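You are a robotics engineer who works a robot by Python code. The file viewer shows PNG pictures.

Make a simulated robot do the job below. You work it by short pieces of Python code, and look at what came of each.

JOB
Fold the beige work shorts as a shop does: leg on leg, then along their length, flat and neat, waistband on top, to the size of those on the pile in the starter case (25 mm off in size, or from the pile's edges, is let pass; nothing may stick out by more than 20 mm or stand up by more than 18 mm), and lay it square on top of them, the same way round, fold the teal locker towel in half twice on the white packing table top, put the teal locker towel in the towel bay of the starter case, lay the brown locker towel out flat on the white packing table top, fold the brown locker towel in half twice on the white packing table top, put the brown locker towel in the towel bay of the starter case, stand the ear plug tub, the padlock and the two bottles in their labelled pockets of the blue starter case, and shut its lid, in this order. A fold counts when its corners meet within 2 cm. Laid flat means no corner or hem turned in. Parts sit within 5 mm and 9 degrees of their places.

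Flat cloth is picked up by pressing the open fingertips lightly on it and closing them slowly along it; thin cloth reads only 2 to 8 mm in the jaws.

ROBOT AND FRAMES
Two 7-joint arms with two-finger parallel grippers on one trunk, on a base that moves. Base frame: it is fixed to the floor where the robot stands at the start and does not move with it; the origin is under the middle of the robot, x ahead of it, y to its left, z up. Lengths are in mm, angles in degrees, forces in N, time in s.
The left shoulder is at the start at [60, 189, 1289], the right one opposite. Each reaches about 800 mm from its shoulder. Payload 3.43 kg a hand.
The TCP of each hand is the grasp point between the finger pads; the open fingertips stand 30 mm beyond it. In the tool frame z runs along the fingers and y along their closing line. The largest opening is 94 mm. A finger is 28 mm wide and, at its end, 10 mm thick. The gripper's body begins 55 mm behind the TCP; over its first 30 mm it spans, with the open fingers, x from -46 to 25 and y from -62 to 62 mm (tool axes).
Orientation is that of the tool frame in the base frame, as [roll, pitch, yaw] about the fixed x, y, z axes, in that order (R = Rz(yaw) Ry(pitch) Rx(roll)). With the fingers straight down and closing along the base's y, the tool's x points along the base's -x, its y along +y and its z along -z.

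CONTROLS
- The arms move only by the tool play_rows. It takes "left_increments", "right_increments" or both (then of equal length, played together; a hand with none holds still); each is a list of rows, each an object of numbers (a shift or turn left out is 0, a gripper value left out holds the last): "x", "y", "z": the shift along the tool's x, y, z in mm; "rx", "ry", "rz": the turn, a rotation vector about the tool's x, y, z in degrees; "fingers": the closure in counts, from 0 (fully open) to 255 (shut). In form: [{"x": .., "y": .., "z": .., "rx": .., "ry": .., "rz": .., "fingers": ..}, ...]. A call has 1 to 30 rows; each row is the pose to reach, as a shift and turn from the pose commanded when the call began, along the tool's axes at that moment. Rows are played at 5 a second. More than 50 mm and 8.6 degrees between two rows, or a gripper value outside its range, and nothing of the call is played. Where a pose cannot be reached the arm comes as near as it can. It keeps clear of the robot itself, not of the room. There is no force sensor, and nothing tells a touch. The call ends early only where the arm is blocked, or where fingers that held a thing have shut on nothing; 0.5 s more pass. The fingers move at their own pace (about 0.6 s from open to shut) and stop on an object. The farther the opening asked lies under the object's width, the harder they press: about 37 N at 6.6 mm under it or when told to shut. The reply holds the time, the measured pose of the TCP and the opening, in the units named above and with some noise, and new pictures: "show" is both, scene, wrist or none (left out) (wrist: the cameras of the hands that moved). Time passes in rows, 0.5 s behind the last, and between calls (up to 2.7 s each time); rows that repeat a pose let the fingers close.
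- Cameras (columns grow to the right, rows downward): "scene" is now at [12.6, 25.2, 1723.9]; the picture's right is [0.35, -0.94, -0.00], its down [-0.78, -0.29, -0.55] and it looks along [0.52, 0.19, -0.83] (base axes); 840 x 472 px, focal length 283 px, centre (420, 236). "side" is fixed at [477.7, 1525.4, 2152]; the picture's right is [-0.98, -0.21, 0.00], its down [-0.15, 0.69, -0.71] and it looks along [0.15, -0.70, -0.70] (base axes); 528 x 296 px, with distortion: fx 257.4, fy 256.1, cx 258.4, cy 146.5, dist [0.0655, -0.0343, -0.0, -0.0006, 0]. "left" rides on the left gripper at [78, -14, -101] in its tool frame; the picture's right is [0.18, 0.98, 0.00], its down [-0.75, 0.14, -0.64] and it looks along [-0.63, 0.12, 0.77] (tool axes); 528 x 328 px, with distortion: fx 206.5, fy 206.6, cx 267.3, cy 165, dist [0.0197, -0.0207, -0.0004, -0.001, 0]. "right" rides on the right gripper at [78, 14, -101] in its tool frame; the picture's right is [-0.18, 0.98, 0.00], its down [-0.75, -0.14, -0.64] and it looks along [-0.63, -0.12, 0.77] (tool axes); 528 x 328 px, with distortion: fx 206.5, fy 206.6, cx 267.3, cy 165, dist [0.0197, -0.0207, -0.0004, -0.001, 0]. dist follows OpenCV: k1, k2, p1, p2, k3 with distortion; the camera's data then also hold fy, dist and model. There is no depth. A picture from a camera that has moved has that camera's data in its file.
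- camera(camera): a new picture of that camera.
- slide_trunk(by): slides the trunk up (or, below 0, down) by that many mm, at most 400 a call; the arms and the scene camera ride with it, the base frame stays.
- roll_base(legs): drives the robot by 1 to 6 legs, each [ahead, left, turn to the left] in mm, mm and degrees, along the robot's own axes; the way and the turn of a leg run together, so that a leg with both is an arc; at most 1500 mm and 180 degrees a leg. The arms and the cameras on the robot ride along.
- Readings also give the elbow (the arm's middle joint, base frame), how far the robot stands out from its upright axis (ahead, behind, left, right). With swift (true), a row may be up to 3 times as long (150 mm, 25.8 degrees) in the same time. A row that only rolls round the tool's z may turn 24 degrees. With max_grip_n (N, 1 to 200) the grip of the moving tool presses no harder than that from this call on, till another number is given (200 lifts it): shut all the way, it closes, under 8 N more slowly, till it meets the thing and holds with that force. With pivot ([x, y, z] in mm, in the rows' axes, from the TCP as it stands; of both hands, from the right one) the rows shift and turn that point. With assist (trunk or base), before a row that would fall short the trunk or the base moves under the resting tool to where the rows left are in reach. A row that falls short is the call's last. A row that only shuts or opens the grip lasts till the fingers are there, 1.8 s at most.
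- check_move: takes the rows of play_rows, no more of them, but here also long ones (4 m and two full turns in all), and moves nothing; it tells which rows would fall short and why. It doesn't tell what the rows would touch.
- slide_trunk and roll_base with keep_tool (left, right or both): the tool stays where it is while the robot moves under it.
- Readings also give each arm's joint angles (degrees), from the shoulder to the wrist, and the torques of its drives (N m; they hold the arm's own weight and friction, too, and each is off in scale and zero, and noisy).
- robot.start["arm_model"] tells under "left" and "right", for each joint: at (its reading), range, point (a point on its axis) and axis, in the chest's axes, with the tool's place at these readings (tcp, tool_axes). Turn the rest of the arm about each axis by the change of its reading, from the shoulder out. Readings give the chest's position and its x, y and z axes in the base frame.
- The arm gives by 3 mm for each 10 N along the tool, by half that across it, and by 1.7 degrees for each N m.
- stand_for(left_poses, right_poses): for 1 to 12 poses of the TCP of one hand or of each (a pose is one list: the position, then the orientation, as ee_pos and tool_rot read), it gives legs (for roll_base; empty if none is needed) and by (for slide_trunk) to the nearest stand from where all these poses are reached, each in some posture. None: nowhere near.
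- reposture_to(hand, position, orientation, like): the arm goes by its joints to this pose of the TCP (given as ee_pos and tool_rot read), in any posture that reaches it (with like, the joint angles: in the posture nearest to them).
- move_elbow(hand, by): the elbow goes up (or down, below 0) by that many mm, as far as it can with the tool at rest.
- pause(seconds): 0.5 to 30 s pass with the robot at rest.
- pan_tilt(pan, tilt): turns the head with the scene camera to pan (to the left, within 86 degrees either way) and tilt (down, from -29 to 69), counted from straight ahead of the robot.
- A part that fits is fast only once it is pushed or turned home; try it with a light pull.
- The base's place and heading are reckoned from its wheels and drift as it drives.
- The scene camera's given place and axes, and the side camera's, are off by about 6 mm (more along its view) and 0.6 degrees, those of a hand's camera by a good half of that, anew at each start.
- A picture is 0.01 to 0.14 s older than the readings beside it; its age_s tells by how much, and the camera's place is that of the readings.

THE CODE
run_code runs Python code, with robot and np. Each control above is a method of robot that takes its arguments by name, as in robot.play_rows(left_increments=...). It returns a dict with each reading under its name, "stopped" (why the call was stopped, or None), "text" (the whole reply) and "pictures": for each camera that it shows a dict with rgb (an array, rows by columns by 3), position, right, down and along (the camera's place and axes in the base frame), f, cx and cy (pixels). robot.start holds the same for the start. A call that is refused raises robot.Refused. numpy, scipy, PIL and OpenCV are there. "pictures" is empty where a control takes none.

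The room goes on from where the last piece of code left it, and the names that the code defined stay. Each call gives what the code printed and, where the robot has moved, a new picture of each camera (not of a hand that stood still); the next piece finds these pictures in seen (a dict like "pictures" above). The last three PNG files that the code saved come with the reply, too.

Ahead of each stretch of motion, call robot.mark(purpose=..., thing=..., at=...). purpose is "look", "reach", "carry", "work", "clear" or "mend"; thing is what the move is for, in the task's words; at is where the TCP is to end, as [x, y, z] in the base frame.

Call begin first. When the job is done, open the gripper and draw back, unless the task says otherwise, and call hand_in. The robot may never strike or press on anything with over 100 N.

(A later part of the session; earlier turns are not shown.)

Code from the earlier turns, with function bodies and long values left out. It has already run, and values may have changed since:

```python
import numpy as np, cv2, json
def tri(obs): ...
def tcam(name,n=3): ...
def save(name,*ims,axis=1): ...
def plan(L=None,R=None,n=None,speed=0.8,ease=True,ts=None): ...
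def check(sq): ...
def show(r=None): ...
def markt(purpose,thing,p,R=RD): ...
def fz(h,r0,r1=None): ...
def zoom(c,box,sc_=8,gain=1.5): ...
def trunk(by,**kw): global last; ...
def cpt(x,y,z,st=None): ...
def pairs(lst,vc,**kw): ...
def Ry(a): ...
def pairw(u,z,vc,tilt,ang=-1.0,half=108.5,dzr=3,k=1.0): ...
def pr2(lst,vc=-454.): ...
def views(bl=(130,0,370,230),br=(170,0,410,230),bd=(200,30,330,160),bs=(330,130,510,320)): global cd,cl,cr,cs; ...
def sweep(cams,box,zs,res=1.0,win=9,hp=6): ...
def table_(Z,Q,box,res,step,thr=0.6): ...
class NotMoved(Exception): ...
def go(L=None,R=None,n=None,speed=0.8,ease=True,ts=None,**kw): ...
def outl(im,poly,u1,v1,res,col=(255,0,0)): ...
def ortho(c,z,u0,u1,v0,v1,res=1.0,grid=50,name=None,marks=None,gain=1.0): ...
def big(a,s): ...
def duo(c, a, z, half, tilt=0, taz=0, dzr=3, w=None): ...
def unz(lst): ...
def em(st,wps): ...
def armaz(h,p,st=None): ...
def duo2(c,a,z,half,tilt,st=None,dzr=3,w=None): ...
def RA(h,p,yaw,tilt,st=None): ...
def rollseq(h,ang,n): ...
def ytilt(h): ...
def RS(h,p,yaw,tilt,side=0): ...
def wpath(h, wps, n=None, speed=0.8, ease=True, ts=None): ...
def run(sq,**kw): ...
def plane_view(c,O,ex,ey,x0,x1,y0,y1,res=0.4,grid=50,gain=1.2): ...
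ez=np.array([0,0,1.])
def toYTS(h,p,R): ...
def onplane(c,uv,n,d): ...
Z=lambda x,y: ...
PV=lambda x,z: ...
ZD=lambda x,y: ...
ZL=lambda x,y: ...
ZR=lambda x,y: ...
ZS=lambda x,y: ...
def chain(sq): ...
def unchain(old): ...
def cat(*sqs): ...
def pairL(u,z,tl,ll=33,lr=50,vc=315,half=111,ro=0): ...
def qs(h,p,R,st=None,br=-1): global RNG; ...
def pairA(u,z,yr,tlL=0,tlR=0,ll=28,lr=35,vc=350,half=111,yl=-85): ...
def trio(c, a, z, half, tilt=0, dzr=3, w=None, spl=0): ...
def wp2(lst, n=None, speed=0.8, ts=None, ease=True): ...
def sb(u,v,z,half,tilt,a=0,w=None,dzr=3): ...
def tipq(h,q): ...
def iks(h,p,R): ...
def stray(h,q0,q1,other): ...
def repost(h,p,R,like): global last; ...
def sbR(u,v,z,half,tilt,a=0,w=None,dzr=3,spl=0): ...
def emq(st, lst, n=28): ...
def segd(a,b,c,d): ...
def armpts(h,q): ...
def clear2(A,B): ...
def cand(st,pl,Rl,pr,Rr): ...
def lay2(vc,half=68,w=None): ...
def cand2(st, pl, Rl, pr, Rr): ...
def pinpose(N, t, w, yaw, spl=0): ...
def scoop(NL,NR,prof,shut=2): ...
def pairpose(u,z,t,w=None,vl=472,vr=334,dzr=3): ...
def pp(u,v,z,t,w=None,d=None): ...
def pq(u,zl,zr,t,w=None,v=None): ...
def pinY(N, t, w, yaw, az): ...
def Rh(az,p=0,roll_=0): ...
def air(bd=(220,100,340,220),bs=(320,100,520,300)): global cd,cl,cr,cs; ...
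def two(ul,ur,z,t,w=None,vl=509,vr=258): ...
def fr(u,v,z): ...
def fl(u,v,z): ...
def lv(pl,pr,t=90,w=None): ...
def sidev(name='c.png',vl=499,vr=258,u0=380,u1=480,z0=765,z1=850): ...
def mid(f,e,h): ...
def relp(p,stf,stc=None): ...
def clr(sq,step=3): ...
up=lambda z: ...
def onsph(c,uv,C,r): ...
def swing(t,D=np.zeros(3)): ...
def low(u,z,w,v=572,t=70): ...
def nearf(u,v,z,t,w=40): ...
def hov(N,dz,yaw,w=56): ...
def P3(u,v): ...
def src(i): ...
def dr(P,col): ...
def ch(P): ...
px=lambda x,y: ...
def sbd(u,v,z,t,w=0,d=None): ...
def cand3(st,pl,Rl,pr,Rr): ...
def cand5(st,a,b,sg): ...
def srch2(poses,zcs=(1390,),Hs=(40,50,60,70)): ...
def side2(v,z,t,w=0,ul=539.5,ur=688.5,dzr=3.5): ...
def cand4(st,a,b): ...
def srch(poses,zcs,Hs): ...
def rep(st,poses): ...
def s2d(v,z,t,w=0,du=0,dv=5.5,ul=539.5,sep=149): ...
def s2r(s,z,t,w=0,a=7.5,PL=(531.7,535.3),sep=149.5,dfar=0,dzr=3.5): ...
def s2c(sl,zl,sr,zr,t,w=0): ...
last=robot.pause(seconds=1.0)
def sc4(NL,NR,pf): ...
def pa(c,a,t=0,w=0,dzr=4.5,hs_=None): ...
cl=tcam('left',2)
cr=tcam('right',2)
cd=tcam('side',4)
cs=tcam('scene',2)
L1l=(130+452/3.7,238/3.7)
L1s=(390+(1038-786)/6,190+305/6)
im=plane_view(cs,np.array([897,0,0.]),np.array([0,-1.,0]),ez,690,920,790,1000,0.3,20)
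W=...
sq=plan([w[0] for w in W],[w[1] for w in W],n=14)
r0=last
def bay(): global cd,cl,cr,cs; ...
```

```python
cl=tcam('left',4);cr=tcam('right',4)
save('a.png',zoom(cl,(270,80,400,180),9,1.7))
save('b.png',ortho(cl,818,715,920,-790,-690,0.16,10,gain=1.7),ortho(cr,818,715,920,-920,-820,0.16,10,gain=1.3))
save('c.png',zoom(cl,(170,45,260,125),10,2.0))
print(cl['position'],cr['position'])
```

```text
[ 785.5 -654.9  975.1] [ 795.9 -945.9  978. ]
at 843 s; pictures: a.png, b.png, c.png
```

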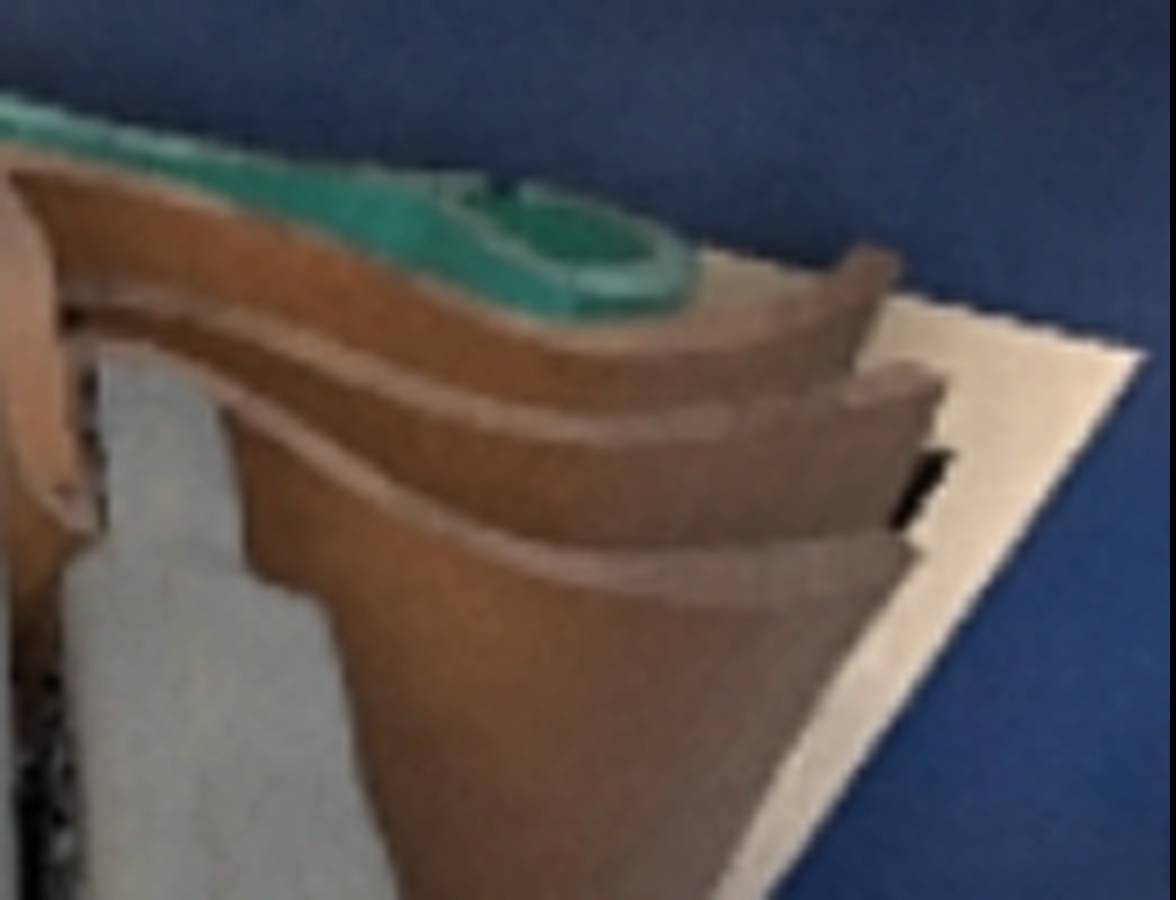

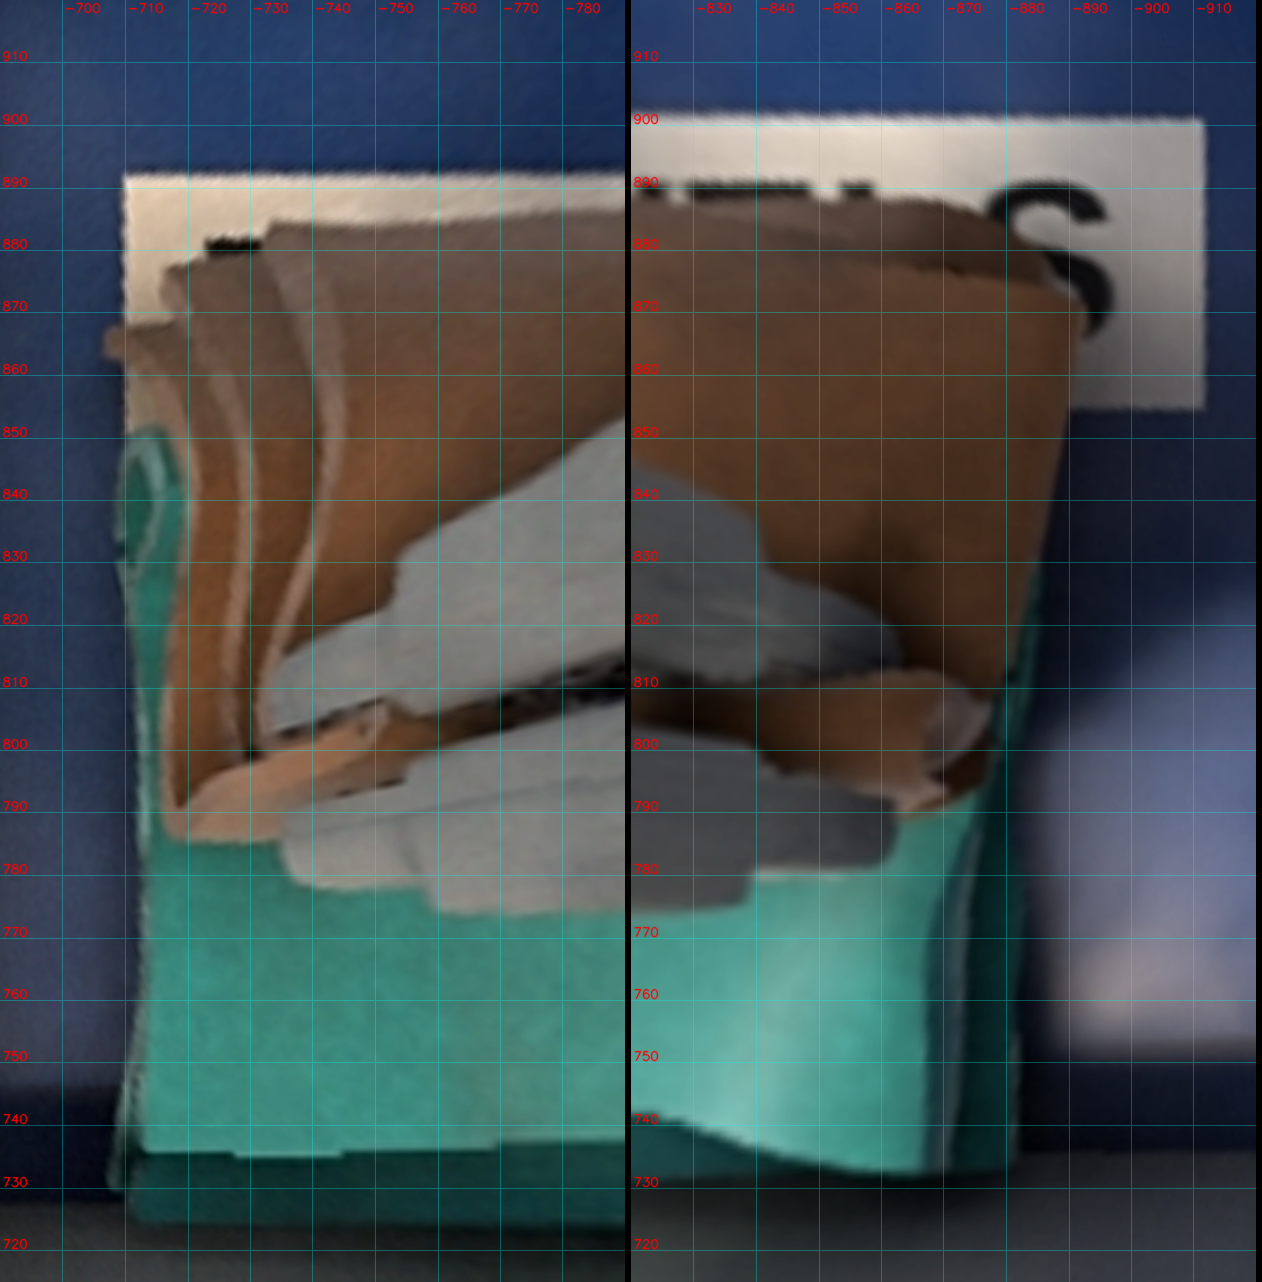

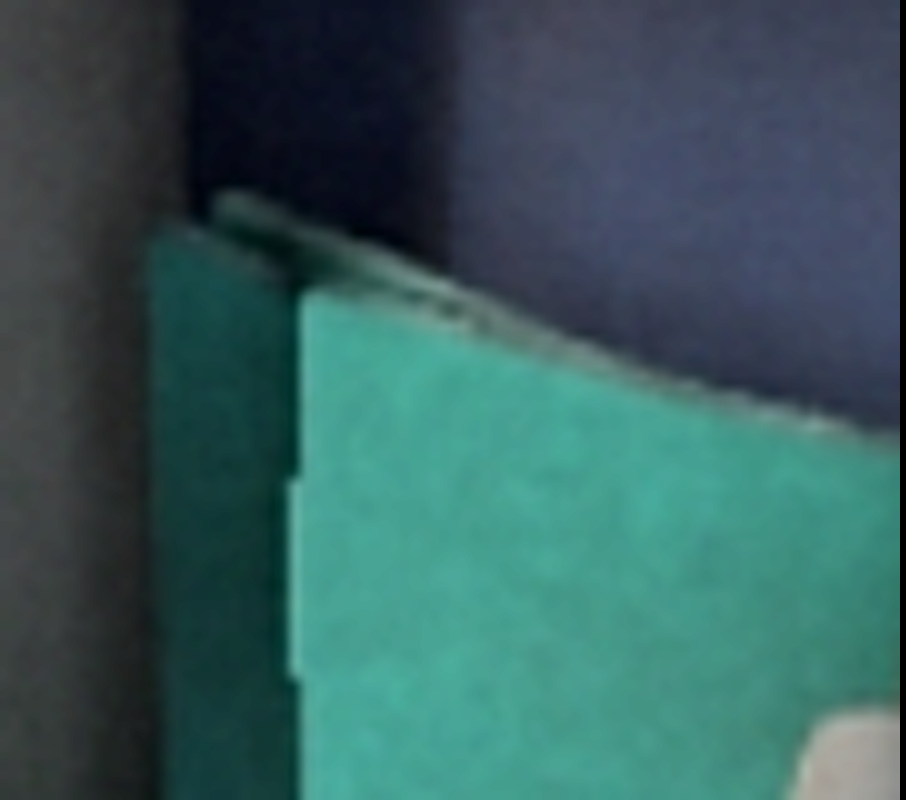

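```python
cl0,cr0=cl,cr
W=[pa((788,-799,860),92,-5),pa((781,-799,850),92,-5),pa((778,-799,839),92,-5)]
sq=plan([w[0] for w in W],[w[1] for w in W],n=7)
print(check(sq)[:200],clr(sq))
markt('carry','brown locker towel',(778,-799,839))
r0=last
run(sq); show(); print(fz('left',r0),fz('right',r0))
cl=tcam('left',4);cr=tcam('right',4)
save('a.png',zoom(cl,(170,45,400,180),6,1.7))
save('b.png',ortho(cl,818,715,920,-790,-690,0.2,10,gain=1.7),ortho(cr,818,715,920,-920,-820,0.2,10,gain=1.3))
print(cl['position'],cr['position'])
```

```text
every row is in reach [(137, 20, 13), (137, 18, 10), (137, 18, 10)]
t 845.0 stop None stand [ 414.7 -683.4    1.3 1317. ]
  left tip [ 775.8 -731.5  838.6] err [ 0.2 -1.1 -0.4] z [-0.09, -0.01, -1.0] w 8.5 q [-37.4, 68.8, 25.0, 73.2, 10.7, 17.1, -61.9] tq [-1.11, -12.94, -8.88, -0.94, -0.03, 0.3, 0.02]
  right tip [ 780.3 -868.9  844.3] err [-0.1 -1.3  0.8] z [-0.09, -0.0, -1.0] w 11.2 q [0.4, 48.5, 57.1, 69.8, -1.0, 9.3, -90.2] tq [-0.65, -11.2, -3.9, -1.21, -0.27, 0.4, 0.05]
(np.float64(1.0233516615063718), [-1.04, 0.31, 0.42, -0.03, -0.07, -0.15, 0.11]) (np.float64(0.22445897060008668), [-0.07, -0.31, 0.63, 0.16, -0.16, 0.01, 0.16])
[ 769.2 -654.8  971.9] [ 778.6 -946.   975.5]
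at 845 s; pictures: scene, right, left, side, a.png, b.png
```

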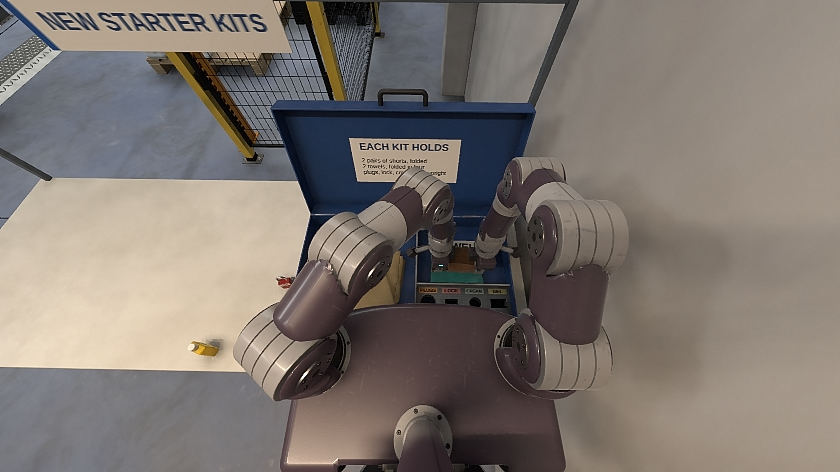

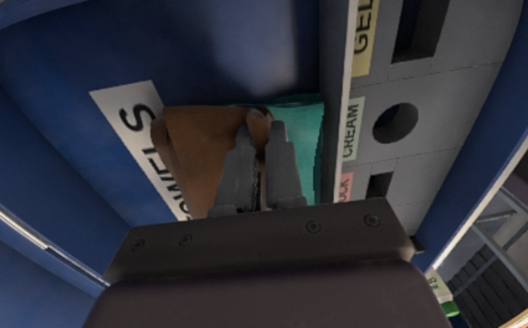

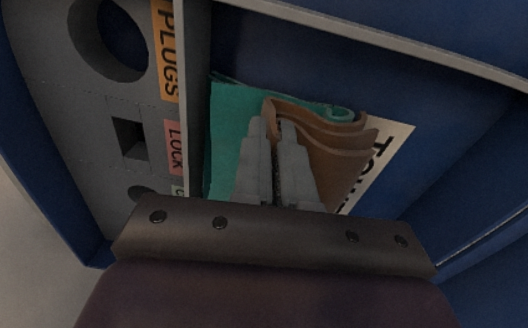

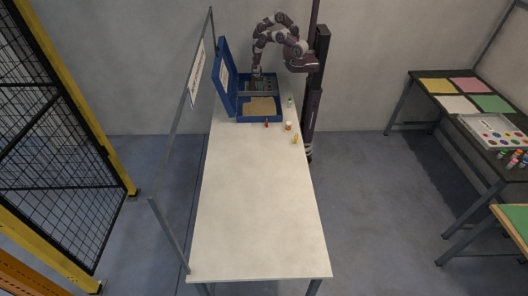

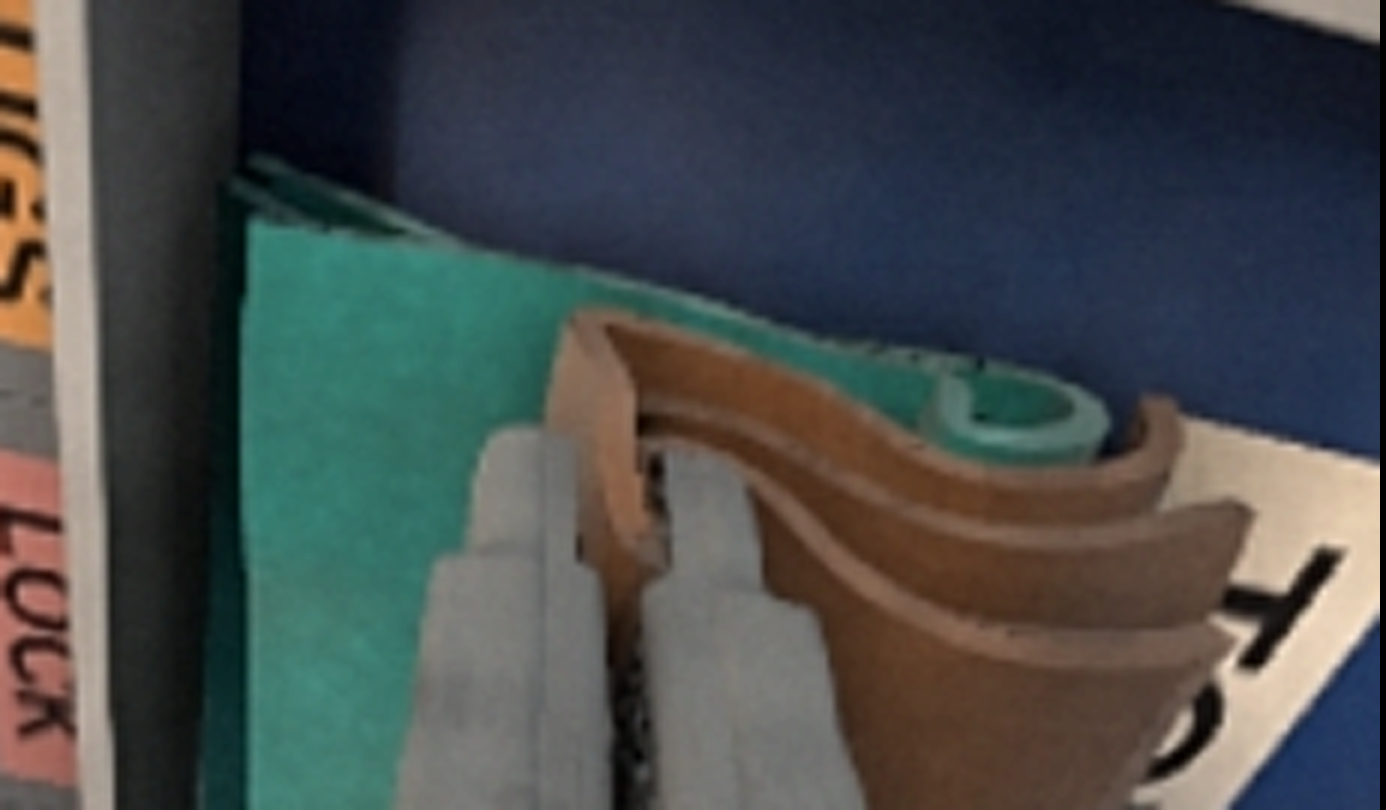

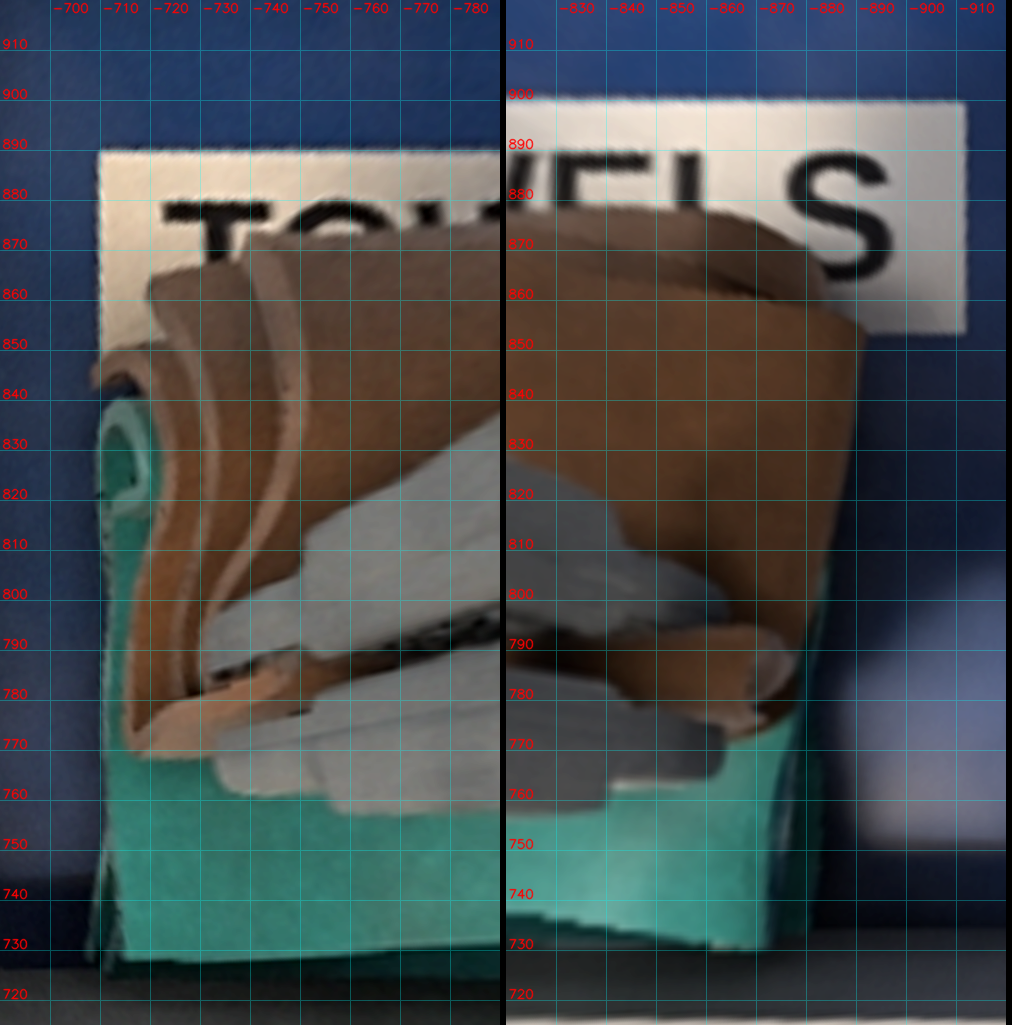

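```python
W=[pa((786,-799,868),92,-3),pa((796,-799,895),92,0),pa((800,-799,912),92,0)]
sq=plan([w[0] for w in W],[w[1] for w in W],n=8)
print(check(sq)[:200],clr(sq))
markt('mend','brown locker towel',(800,-799,912))
run(sq); show()
cl=tcam('left',4);cr=tcam('right',4);cs=tcam('scene',2);cd=tcam('side',4)
save('a.png',zoom(cl,(170,10,360,160),5,1.7),zoom(cr,(170,20,350,170),5,1.2))
save('b.png',ortho(cl,818,715,920,-790,-690,0.22,10,gain=1.7),ortho(cr,818,715,920,-920,-820,0.22,10,gain=1.3),zoom(cs,(410,220,510,310),8,1.3))
print(cl['position'],cr['position'])
```

```text
every row is in reach [(137, 17, 10), (137, 16, 7), (137, 17, 9)]
t 846.9 stop None stand [ 414.7 -683.4    1.3 1316.9]
  left tip [ 797.  -731.9  911.6] err [-0.6 -1.5 -0.4] z [-0.0, -0.0, -1.0] w 8.5 q [-37.4, 55.4, 25.4, 83.2, 0.3, 16.0, -51.7] tq [-0.51, -13.53, -10.68, -1.82, -0.13, 0.07, -0.01]
  right tip [ 802.1 -869.   916.2] err [-0.3 -1.4 -0.3] z [-0.01, 0.0, -1.0] w 11.2 q [0.5, 33.1, 57.5, 80.4, 0.3, 9.2, -91.6] tq [-0.55, -10.82, -6.01, -2.8, -0.02, 0.11, -0.02]
[ 779.1 -655.7 1044. ] [ 789.7 -946.5 1046.2]
at 847 s; pictures: scene, right, left, side, a.png, b.png
```

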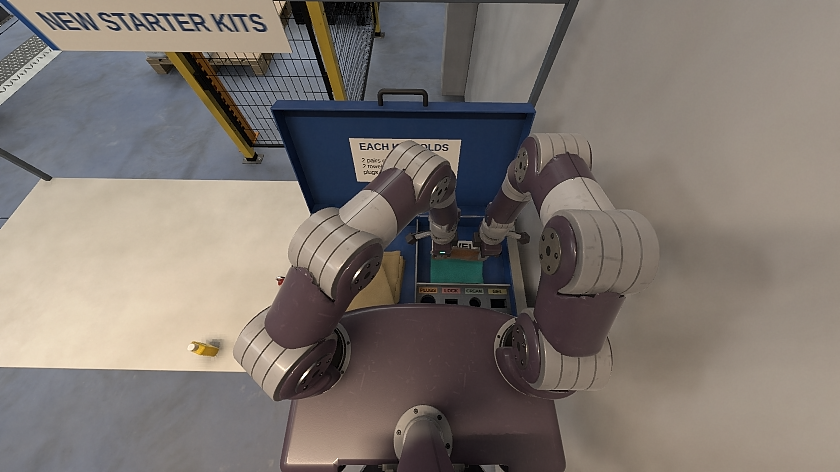

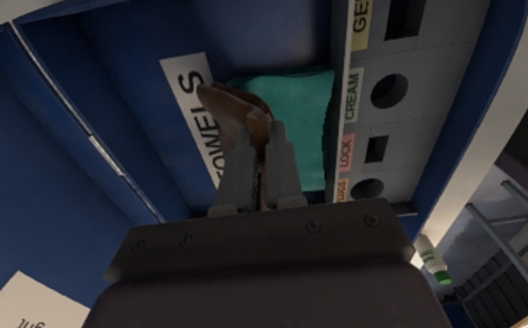

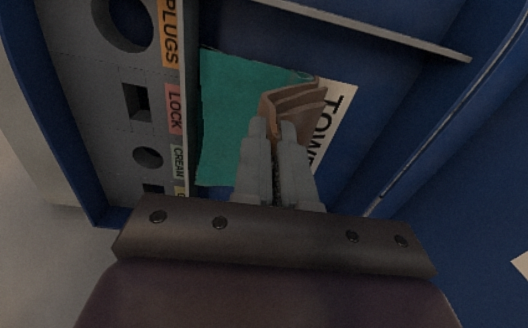

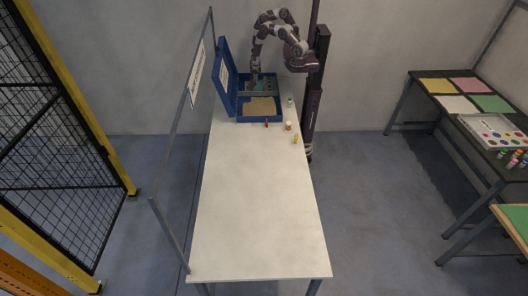

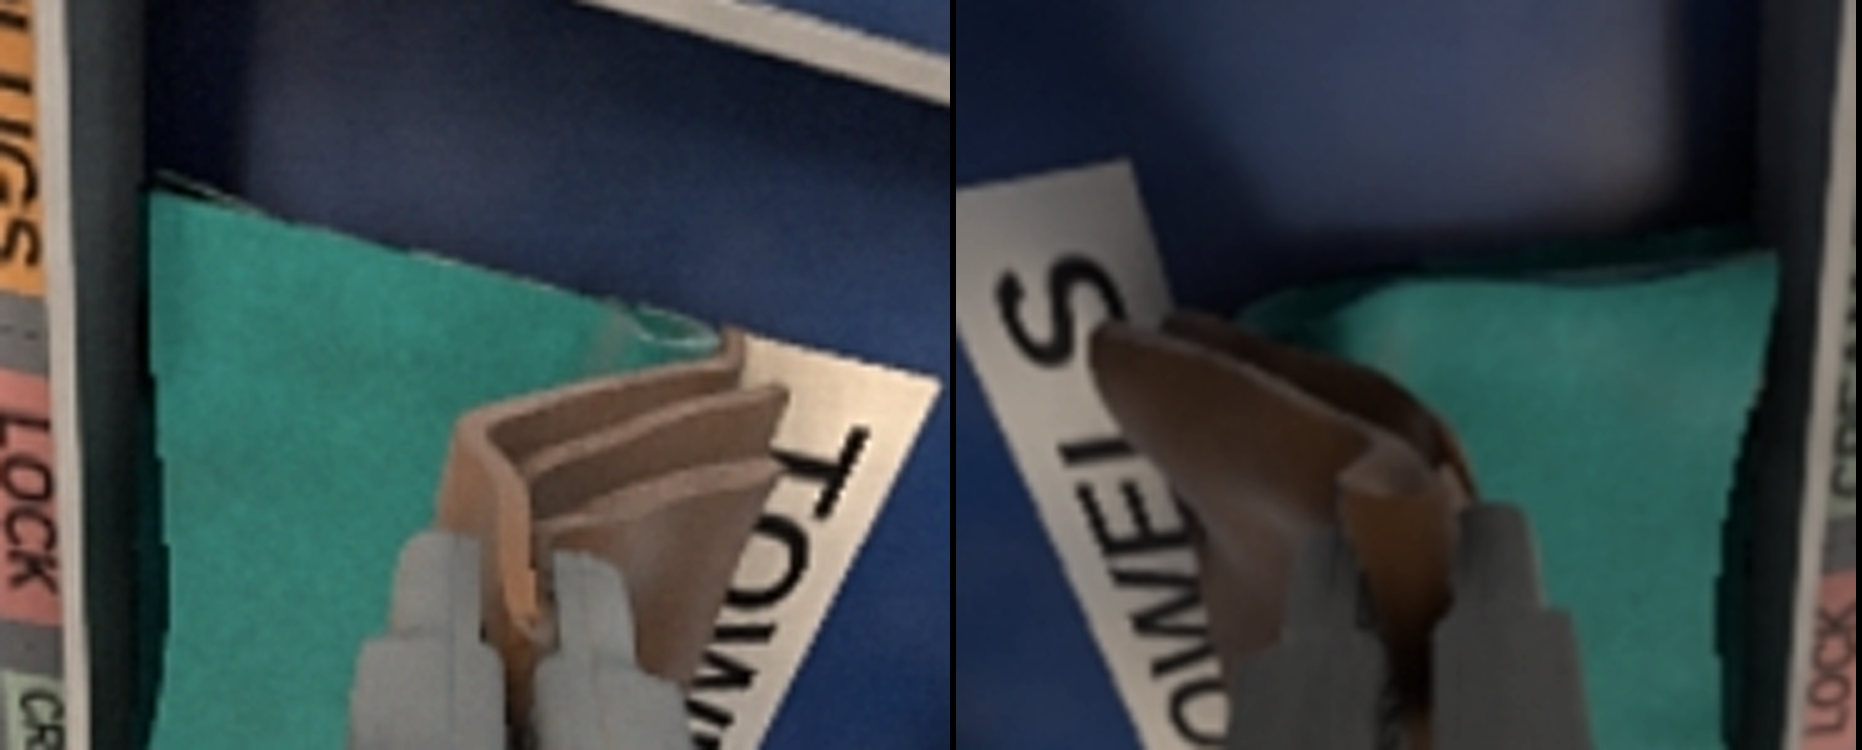

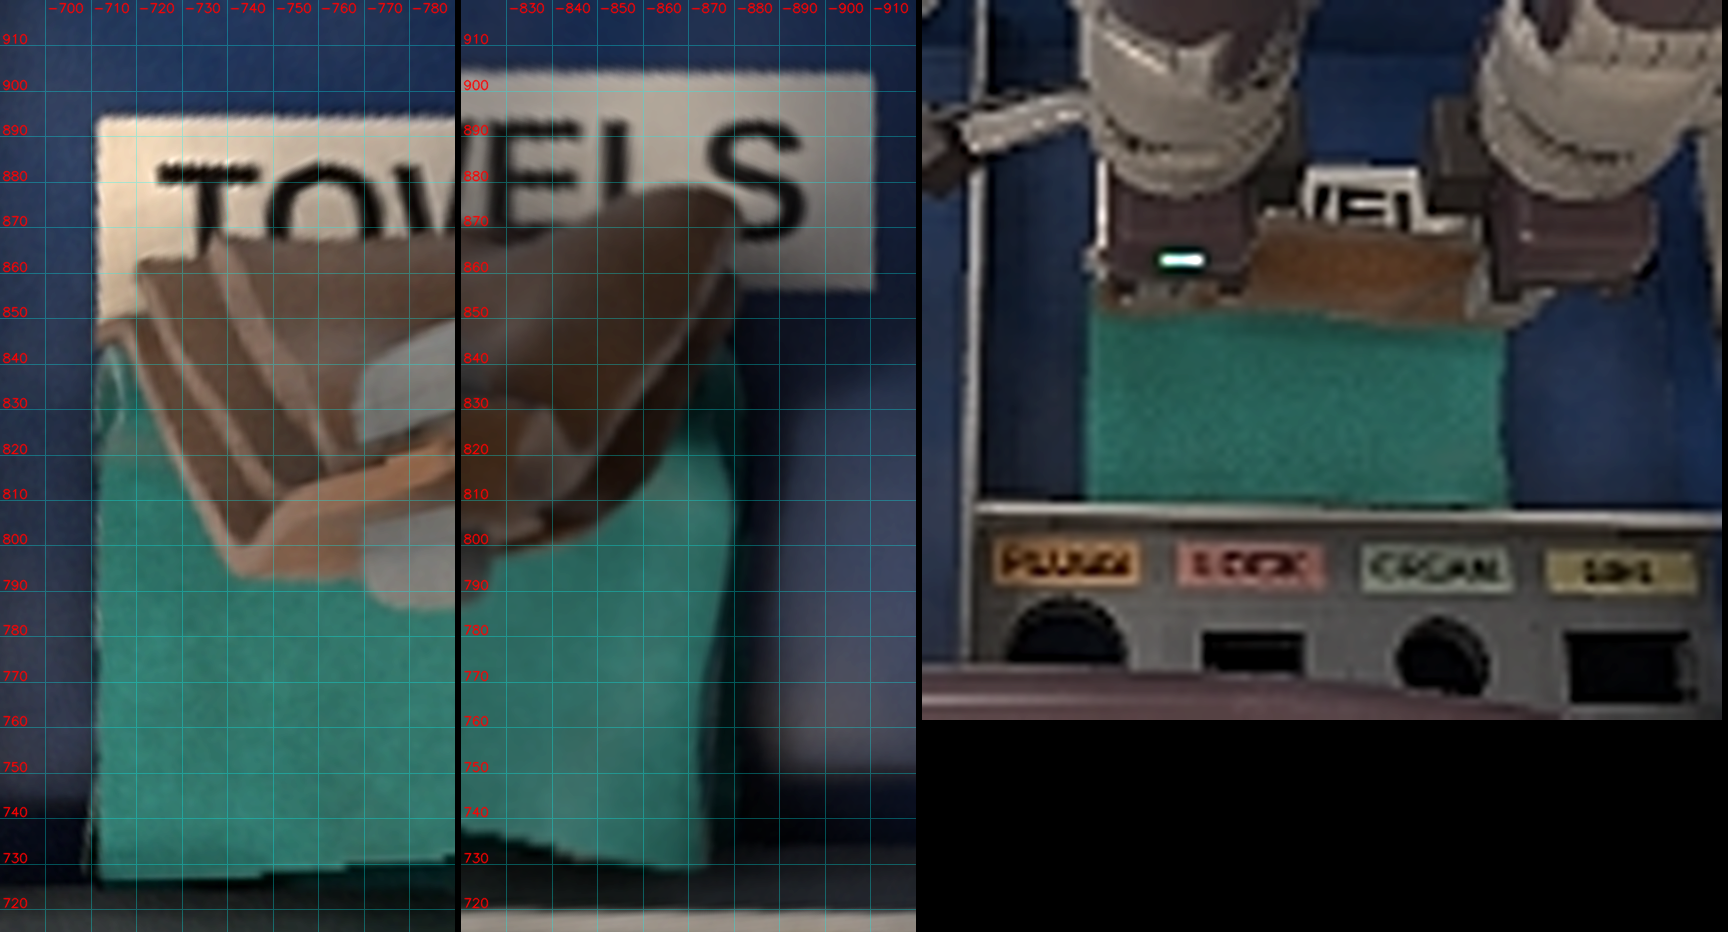

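```python
W=[pa((794,-799,924),92,0),pa((780,-799,925),92,0)]
sq=plan([w[0] for w in W],[w[1] for w in W],n=5)
print(check(sq)[:200],clr(sq))
run(sq); show()
def bay2():
    global cl,cr,cs,cd
    cl=tcam('left',4);cr=tcam('right',4);cs=tcam('scene',2)
    save('a.png',zoom(cl,(190,20,380,170),5,1.7),zoom(cr,(150,30,330,180),5,1.2))
    save('b.png',ortho(cl,818,715,920,-790,-690,0.22,10,gain=1.7),ortho(cr,818,715,920,-920,-820,0.22,10,gain=1.3),zoom(cs,(410,220,510,310),8,1.3))
    print(cl['position'],cr['position'])
bay2()
```

```text
every row is in reach [(137, 17, 10), (137, 15, 7)]
t 848.3 stop None stand [ 414.7 -683.4    1.3 1316.9]
  left tip [ 777.5 -731.8  924.9] err [-0.1 -1.4 -0.1] z [-0.0, -0.0, -1.0] w 8.5 q [-39.1, 51.2, 27.1, 87.7, 0.3, 14.0, -50.1] tq [0.03, -12.91, -10.36, -1.58, -0.02, 0.04, -0.11]
  right tip [ 782.9 -869.   929.6] err [ 0.5 -1.5  0.1] z [-0.0, 0.0, -1.0] w 11.2 q [0.6, 27.8, 59.6, 85.8, 0.8, 6.7, -92.1] tq [-0.75, -10.16, -6.27, -2.5, -0.16, 0.08, 0.06]
[ 759.9 -655.8 1057.3] [ 770.  -946.8 1059.7]
at 848 s; pictures: scene, right, left, side, a.png, b.png
```

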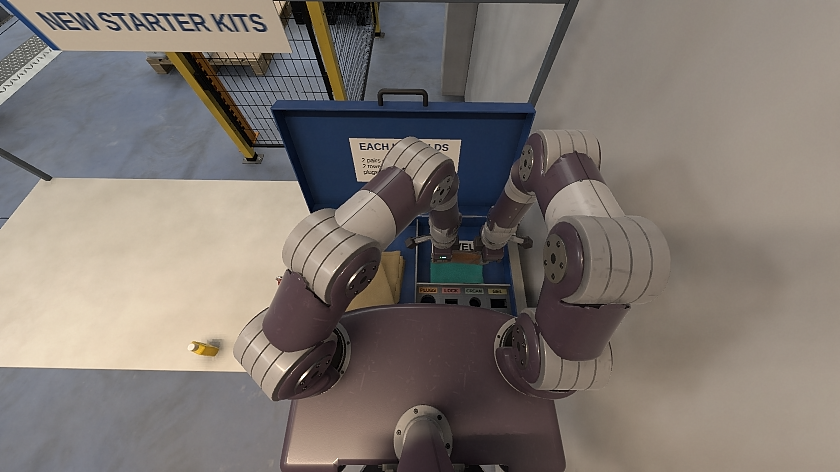

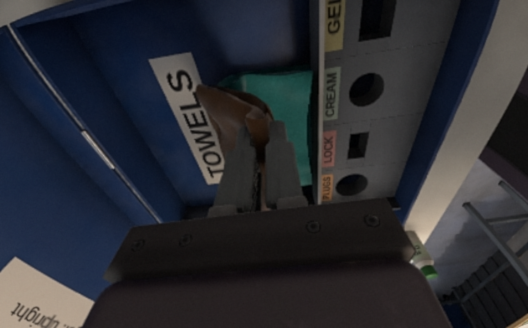

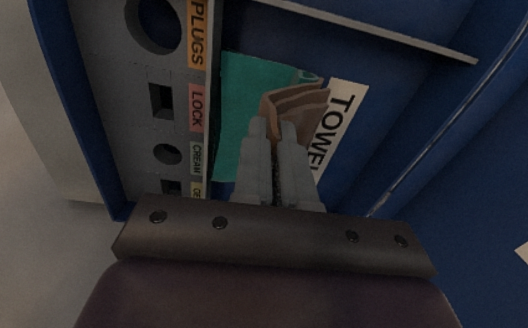

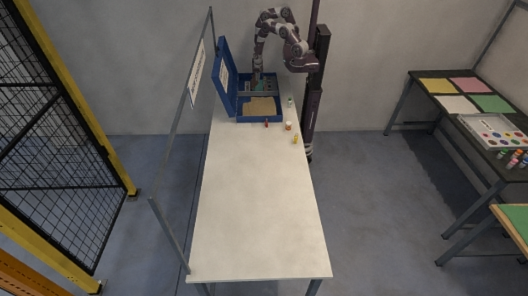

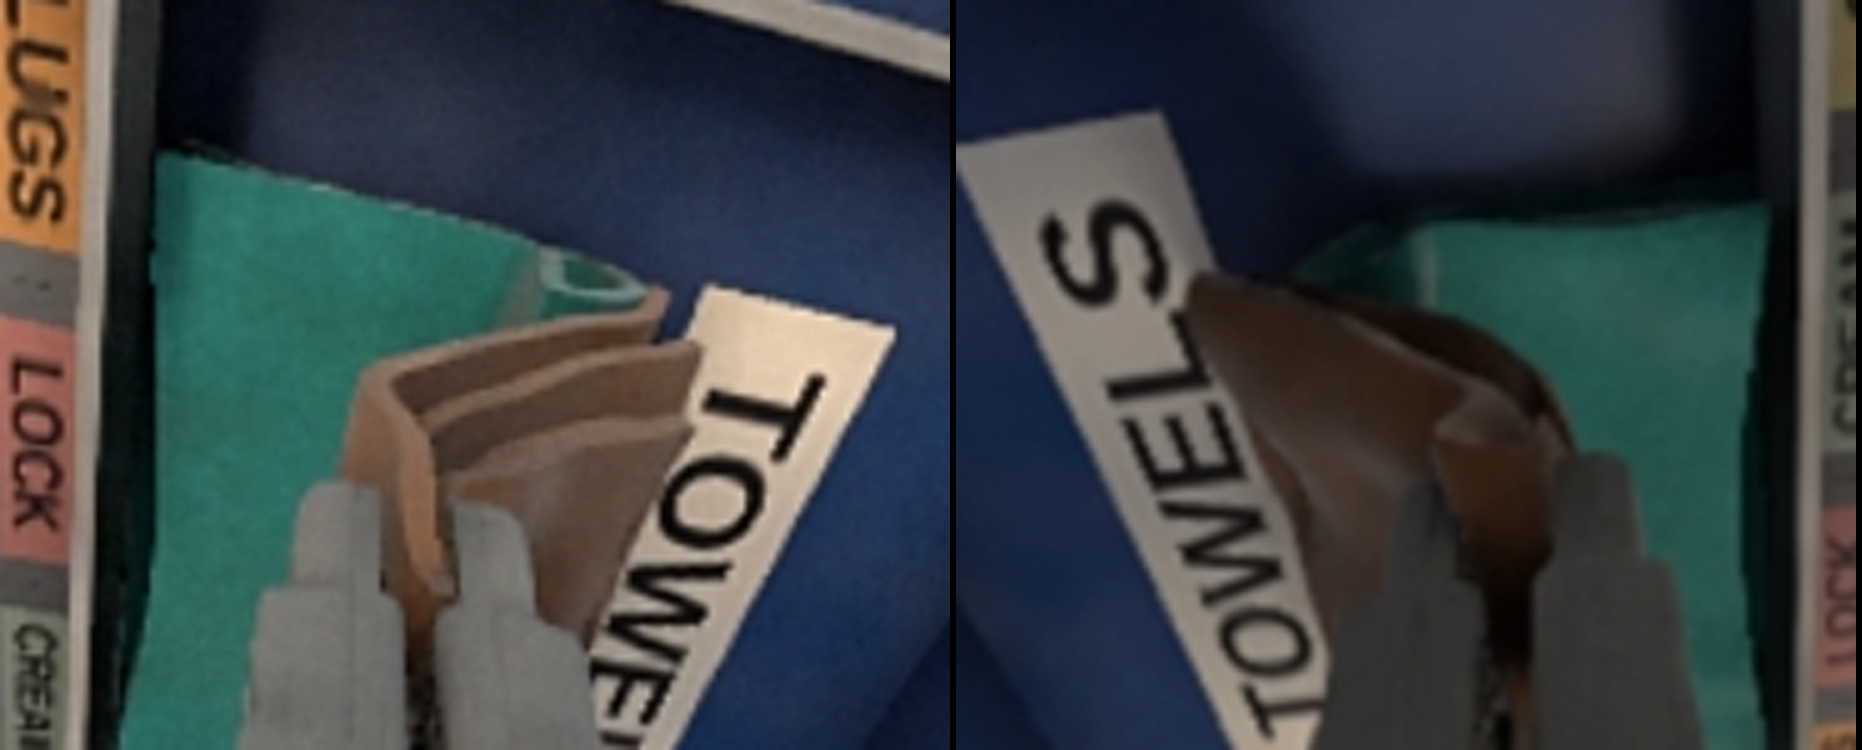

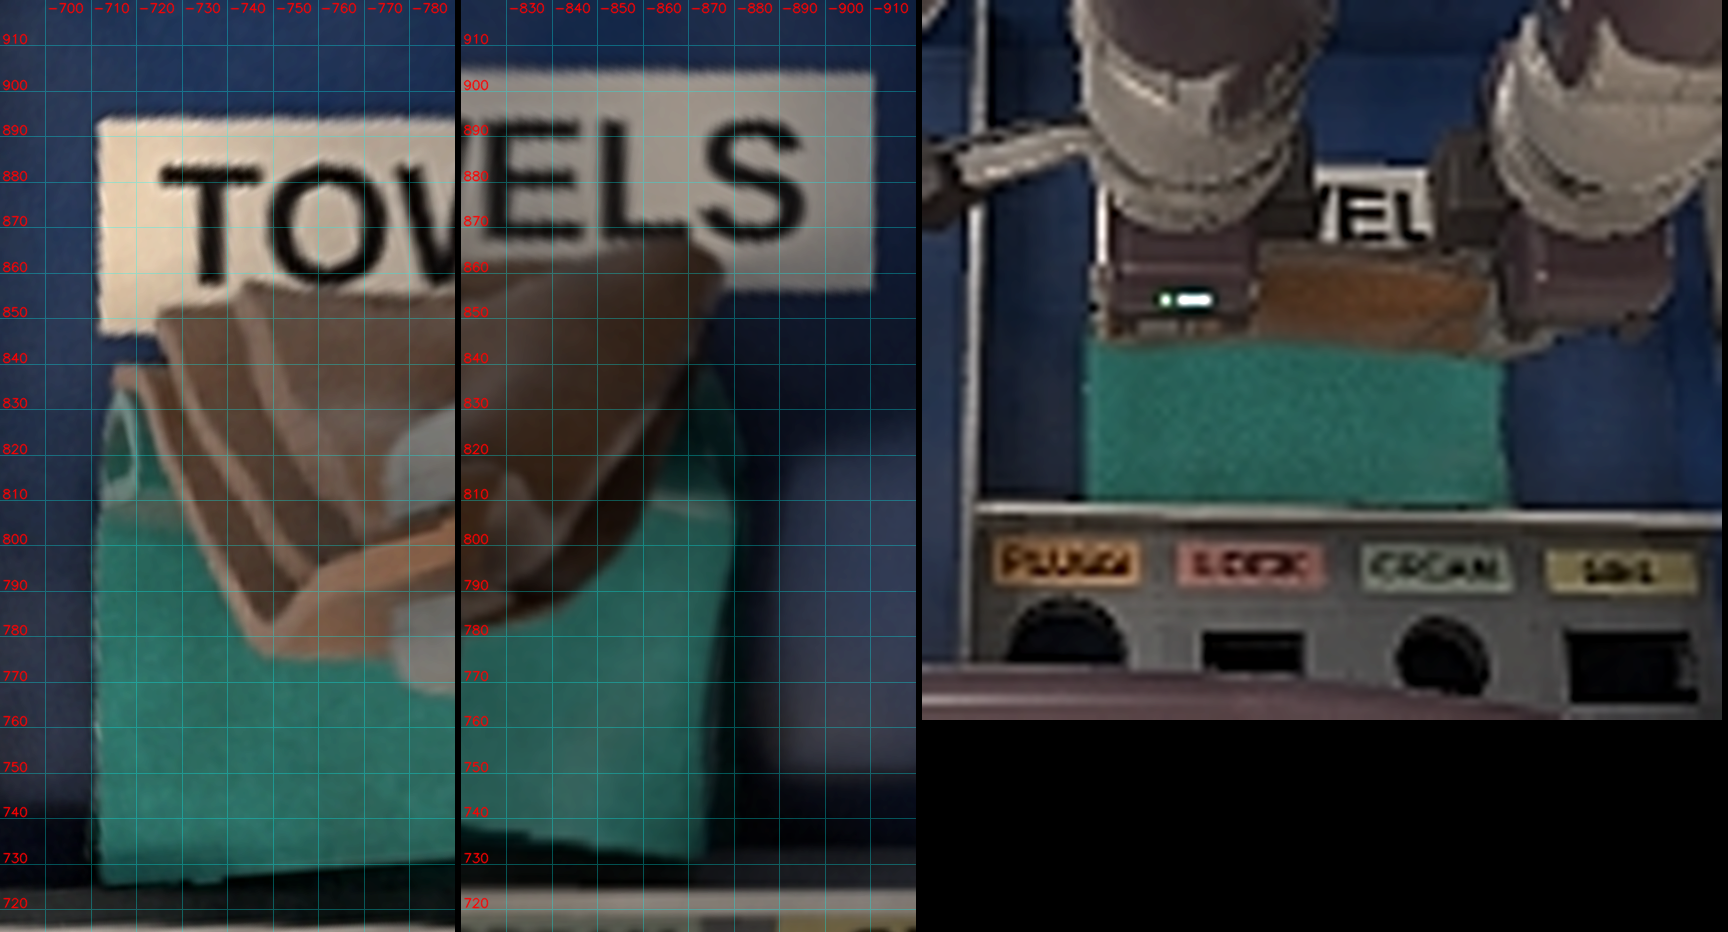

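```python
W=[pa((830,-799,926),92,0),pa((868,-799,930),92,0),pa((876,-799,950),92,0)]
sq=plan([w[0] for w in W],[w[1] for w in W],n=9)
print(check(sq)[:200],clr(sq))
markt('mend','brown locker towel',(876,-799,950))
run(sq); show()
def bay3():
    global cl,cr,cs,cd
    cl=tcam('left',4);cr=tcam('right',4);cs=tcam('scene',2);cd=tcam('side',4)
    save('a.png',zoom(cl,(130,10,320,160),5,1.7),zoom(cr,(200,20,380,170),5,1.2))
    save('b.png',ortho(cl,818,715,920,-790,-690,0.22,10,gain=1.7),ortho(cr,818,715,920,-920,-820,0.22,10,gain=1.3),zoom(cs,(410,210,510,310),8,1.3))
    print(cl['position'],cr['position'])
bay3()
```

```text
every row is in reach [(137, 19, 13), (137, 28, 23), (137, 33, 29)]
t 850.7 stop None stand [ 414.7 -683.4    1.3 1316.9]
  left tip [ 873.4 -731.4  949.4] err [-0.2 -1.  -0.6] z [-0.0, -0.0, -1.0] w 8.5 q [-31.7, 58.6, 18.1, 73.2, 0.3, 30.1, -57.4] tq [-0.66, -15.36, -11.86, -2.21, -0.23, -0.03, 0.01]
  right tip [ 878.3 -868.6  954.1] err [-0.1 -1.1 -0.4] z [-0.0, 0.0, -1.0] w 11.2 q [0.7, 36.8, 47.6, 72.2, 0.3, 23.2, -91.7] tq [-0.75, -12.7, -7.46, -3.37, -0.12, 0.09, 0.03]
[ 855.3 -655.2 1081.8] [ 865.2 -947.2 1084.2]
at 852 s; pictures: scene, right, left, side, a.png, b.png
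```

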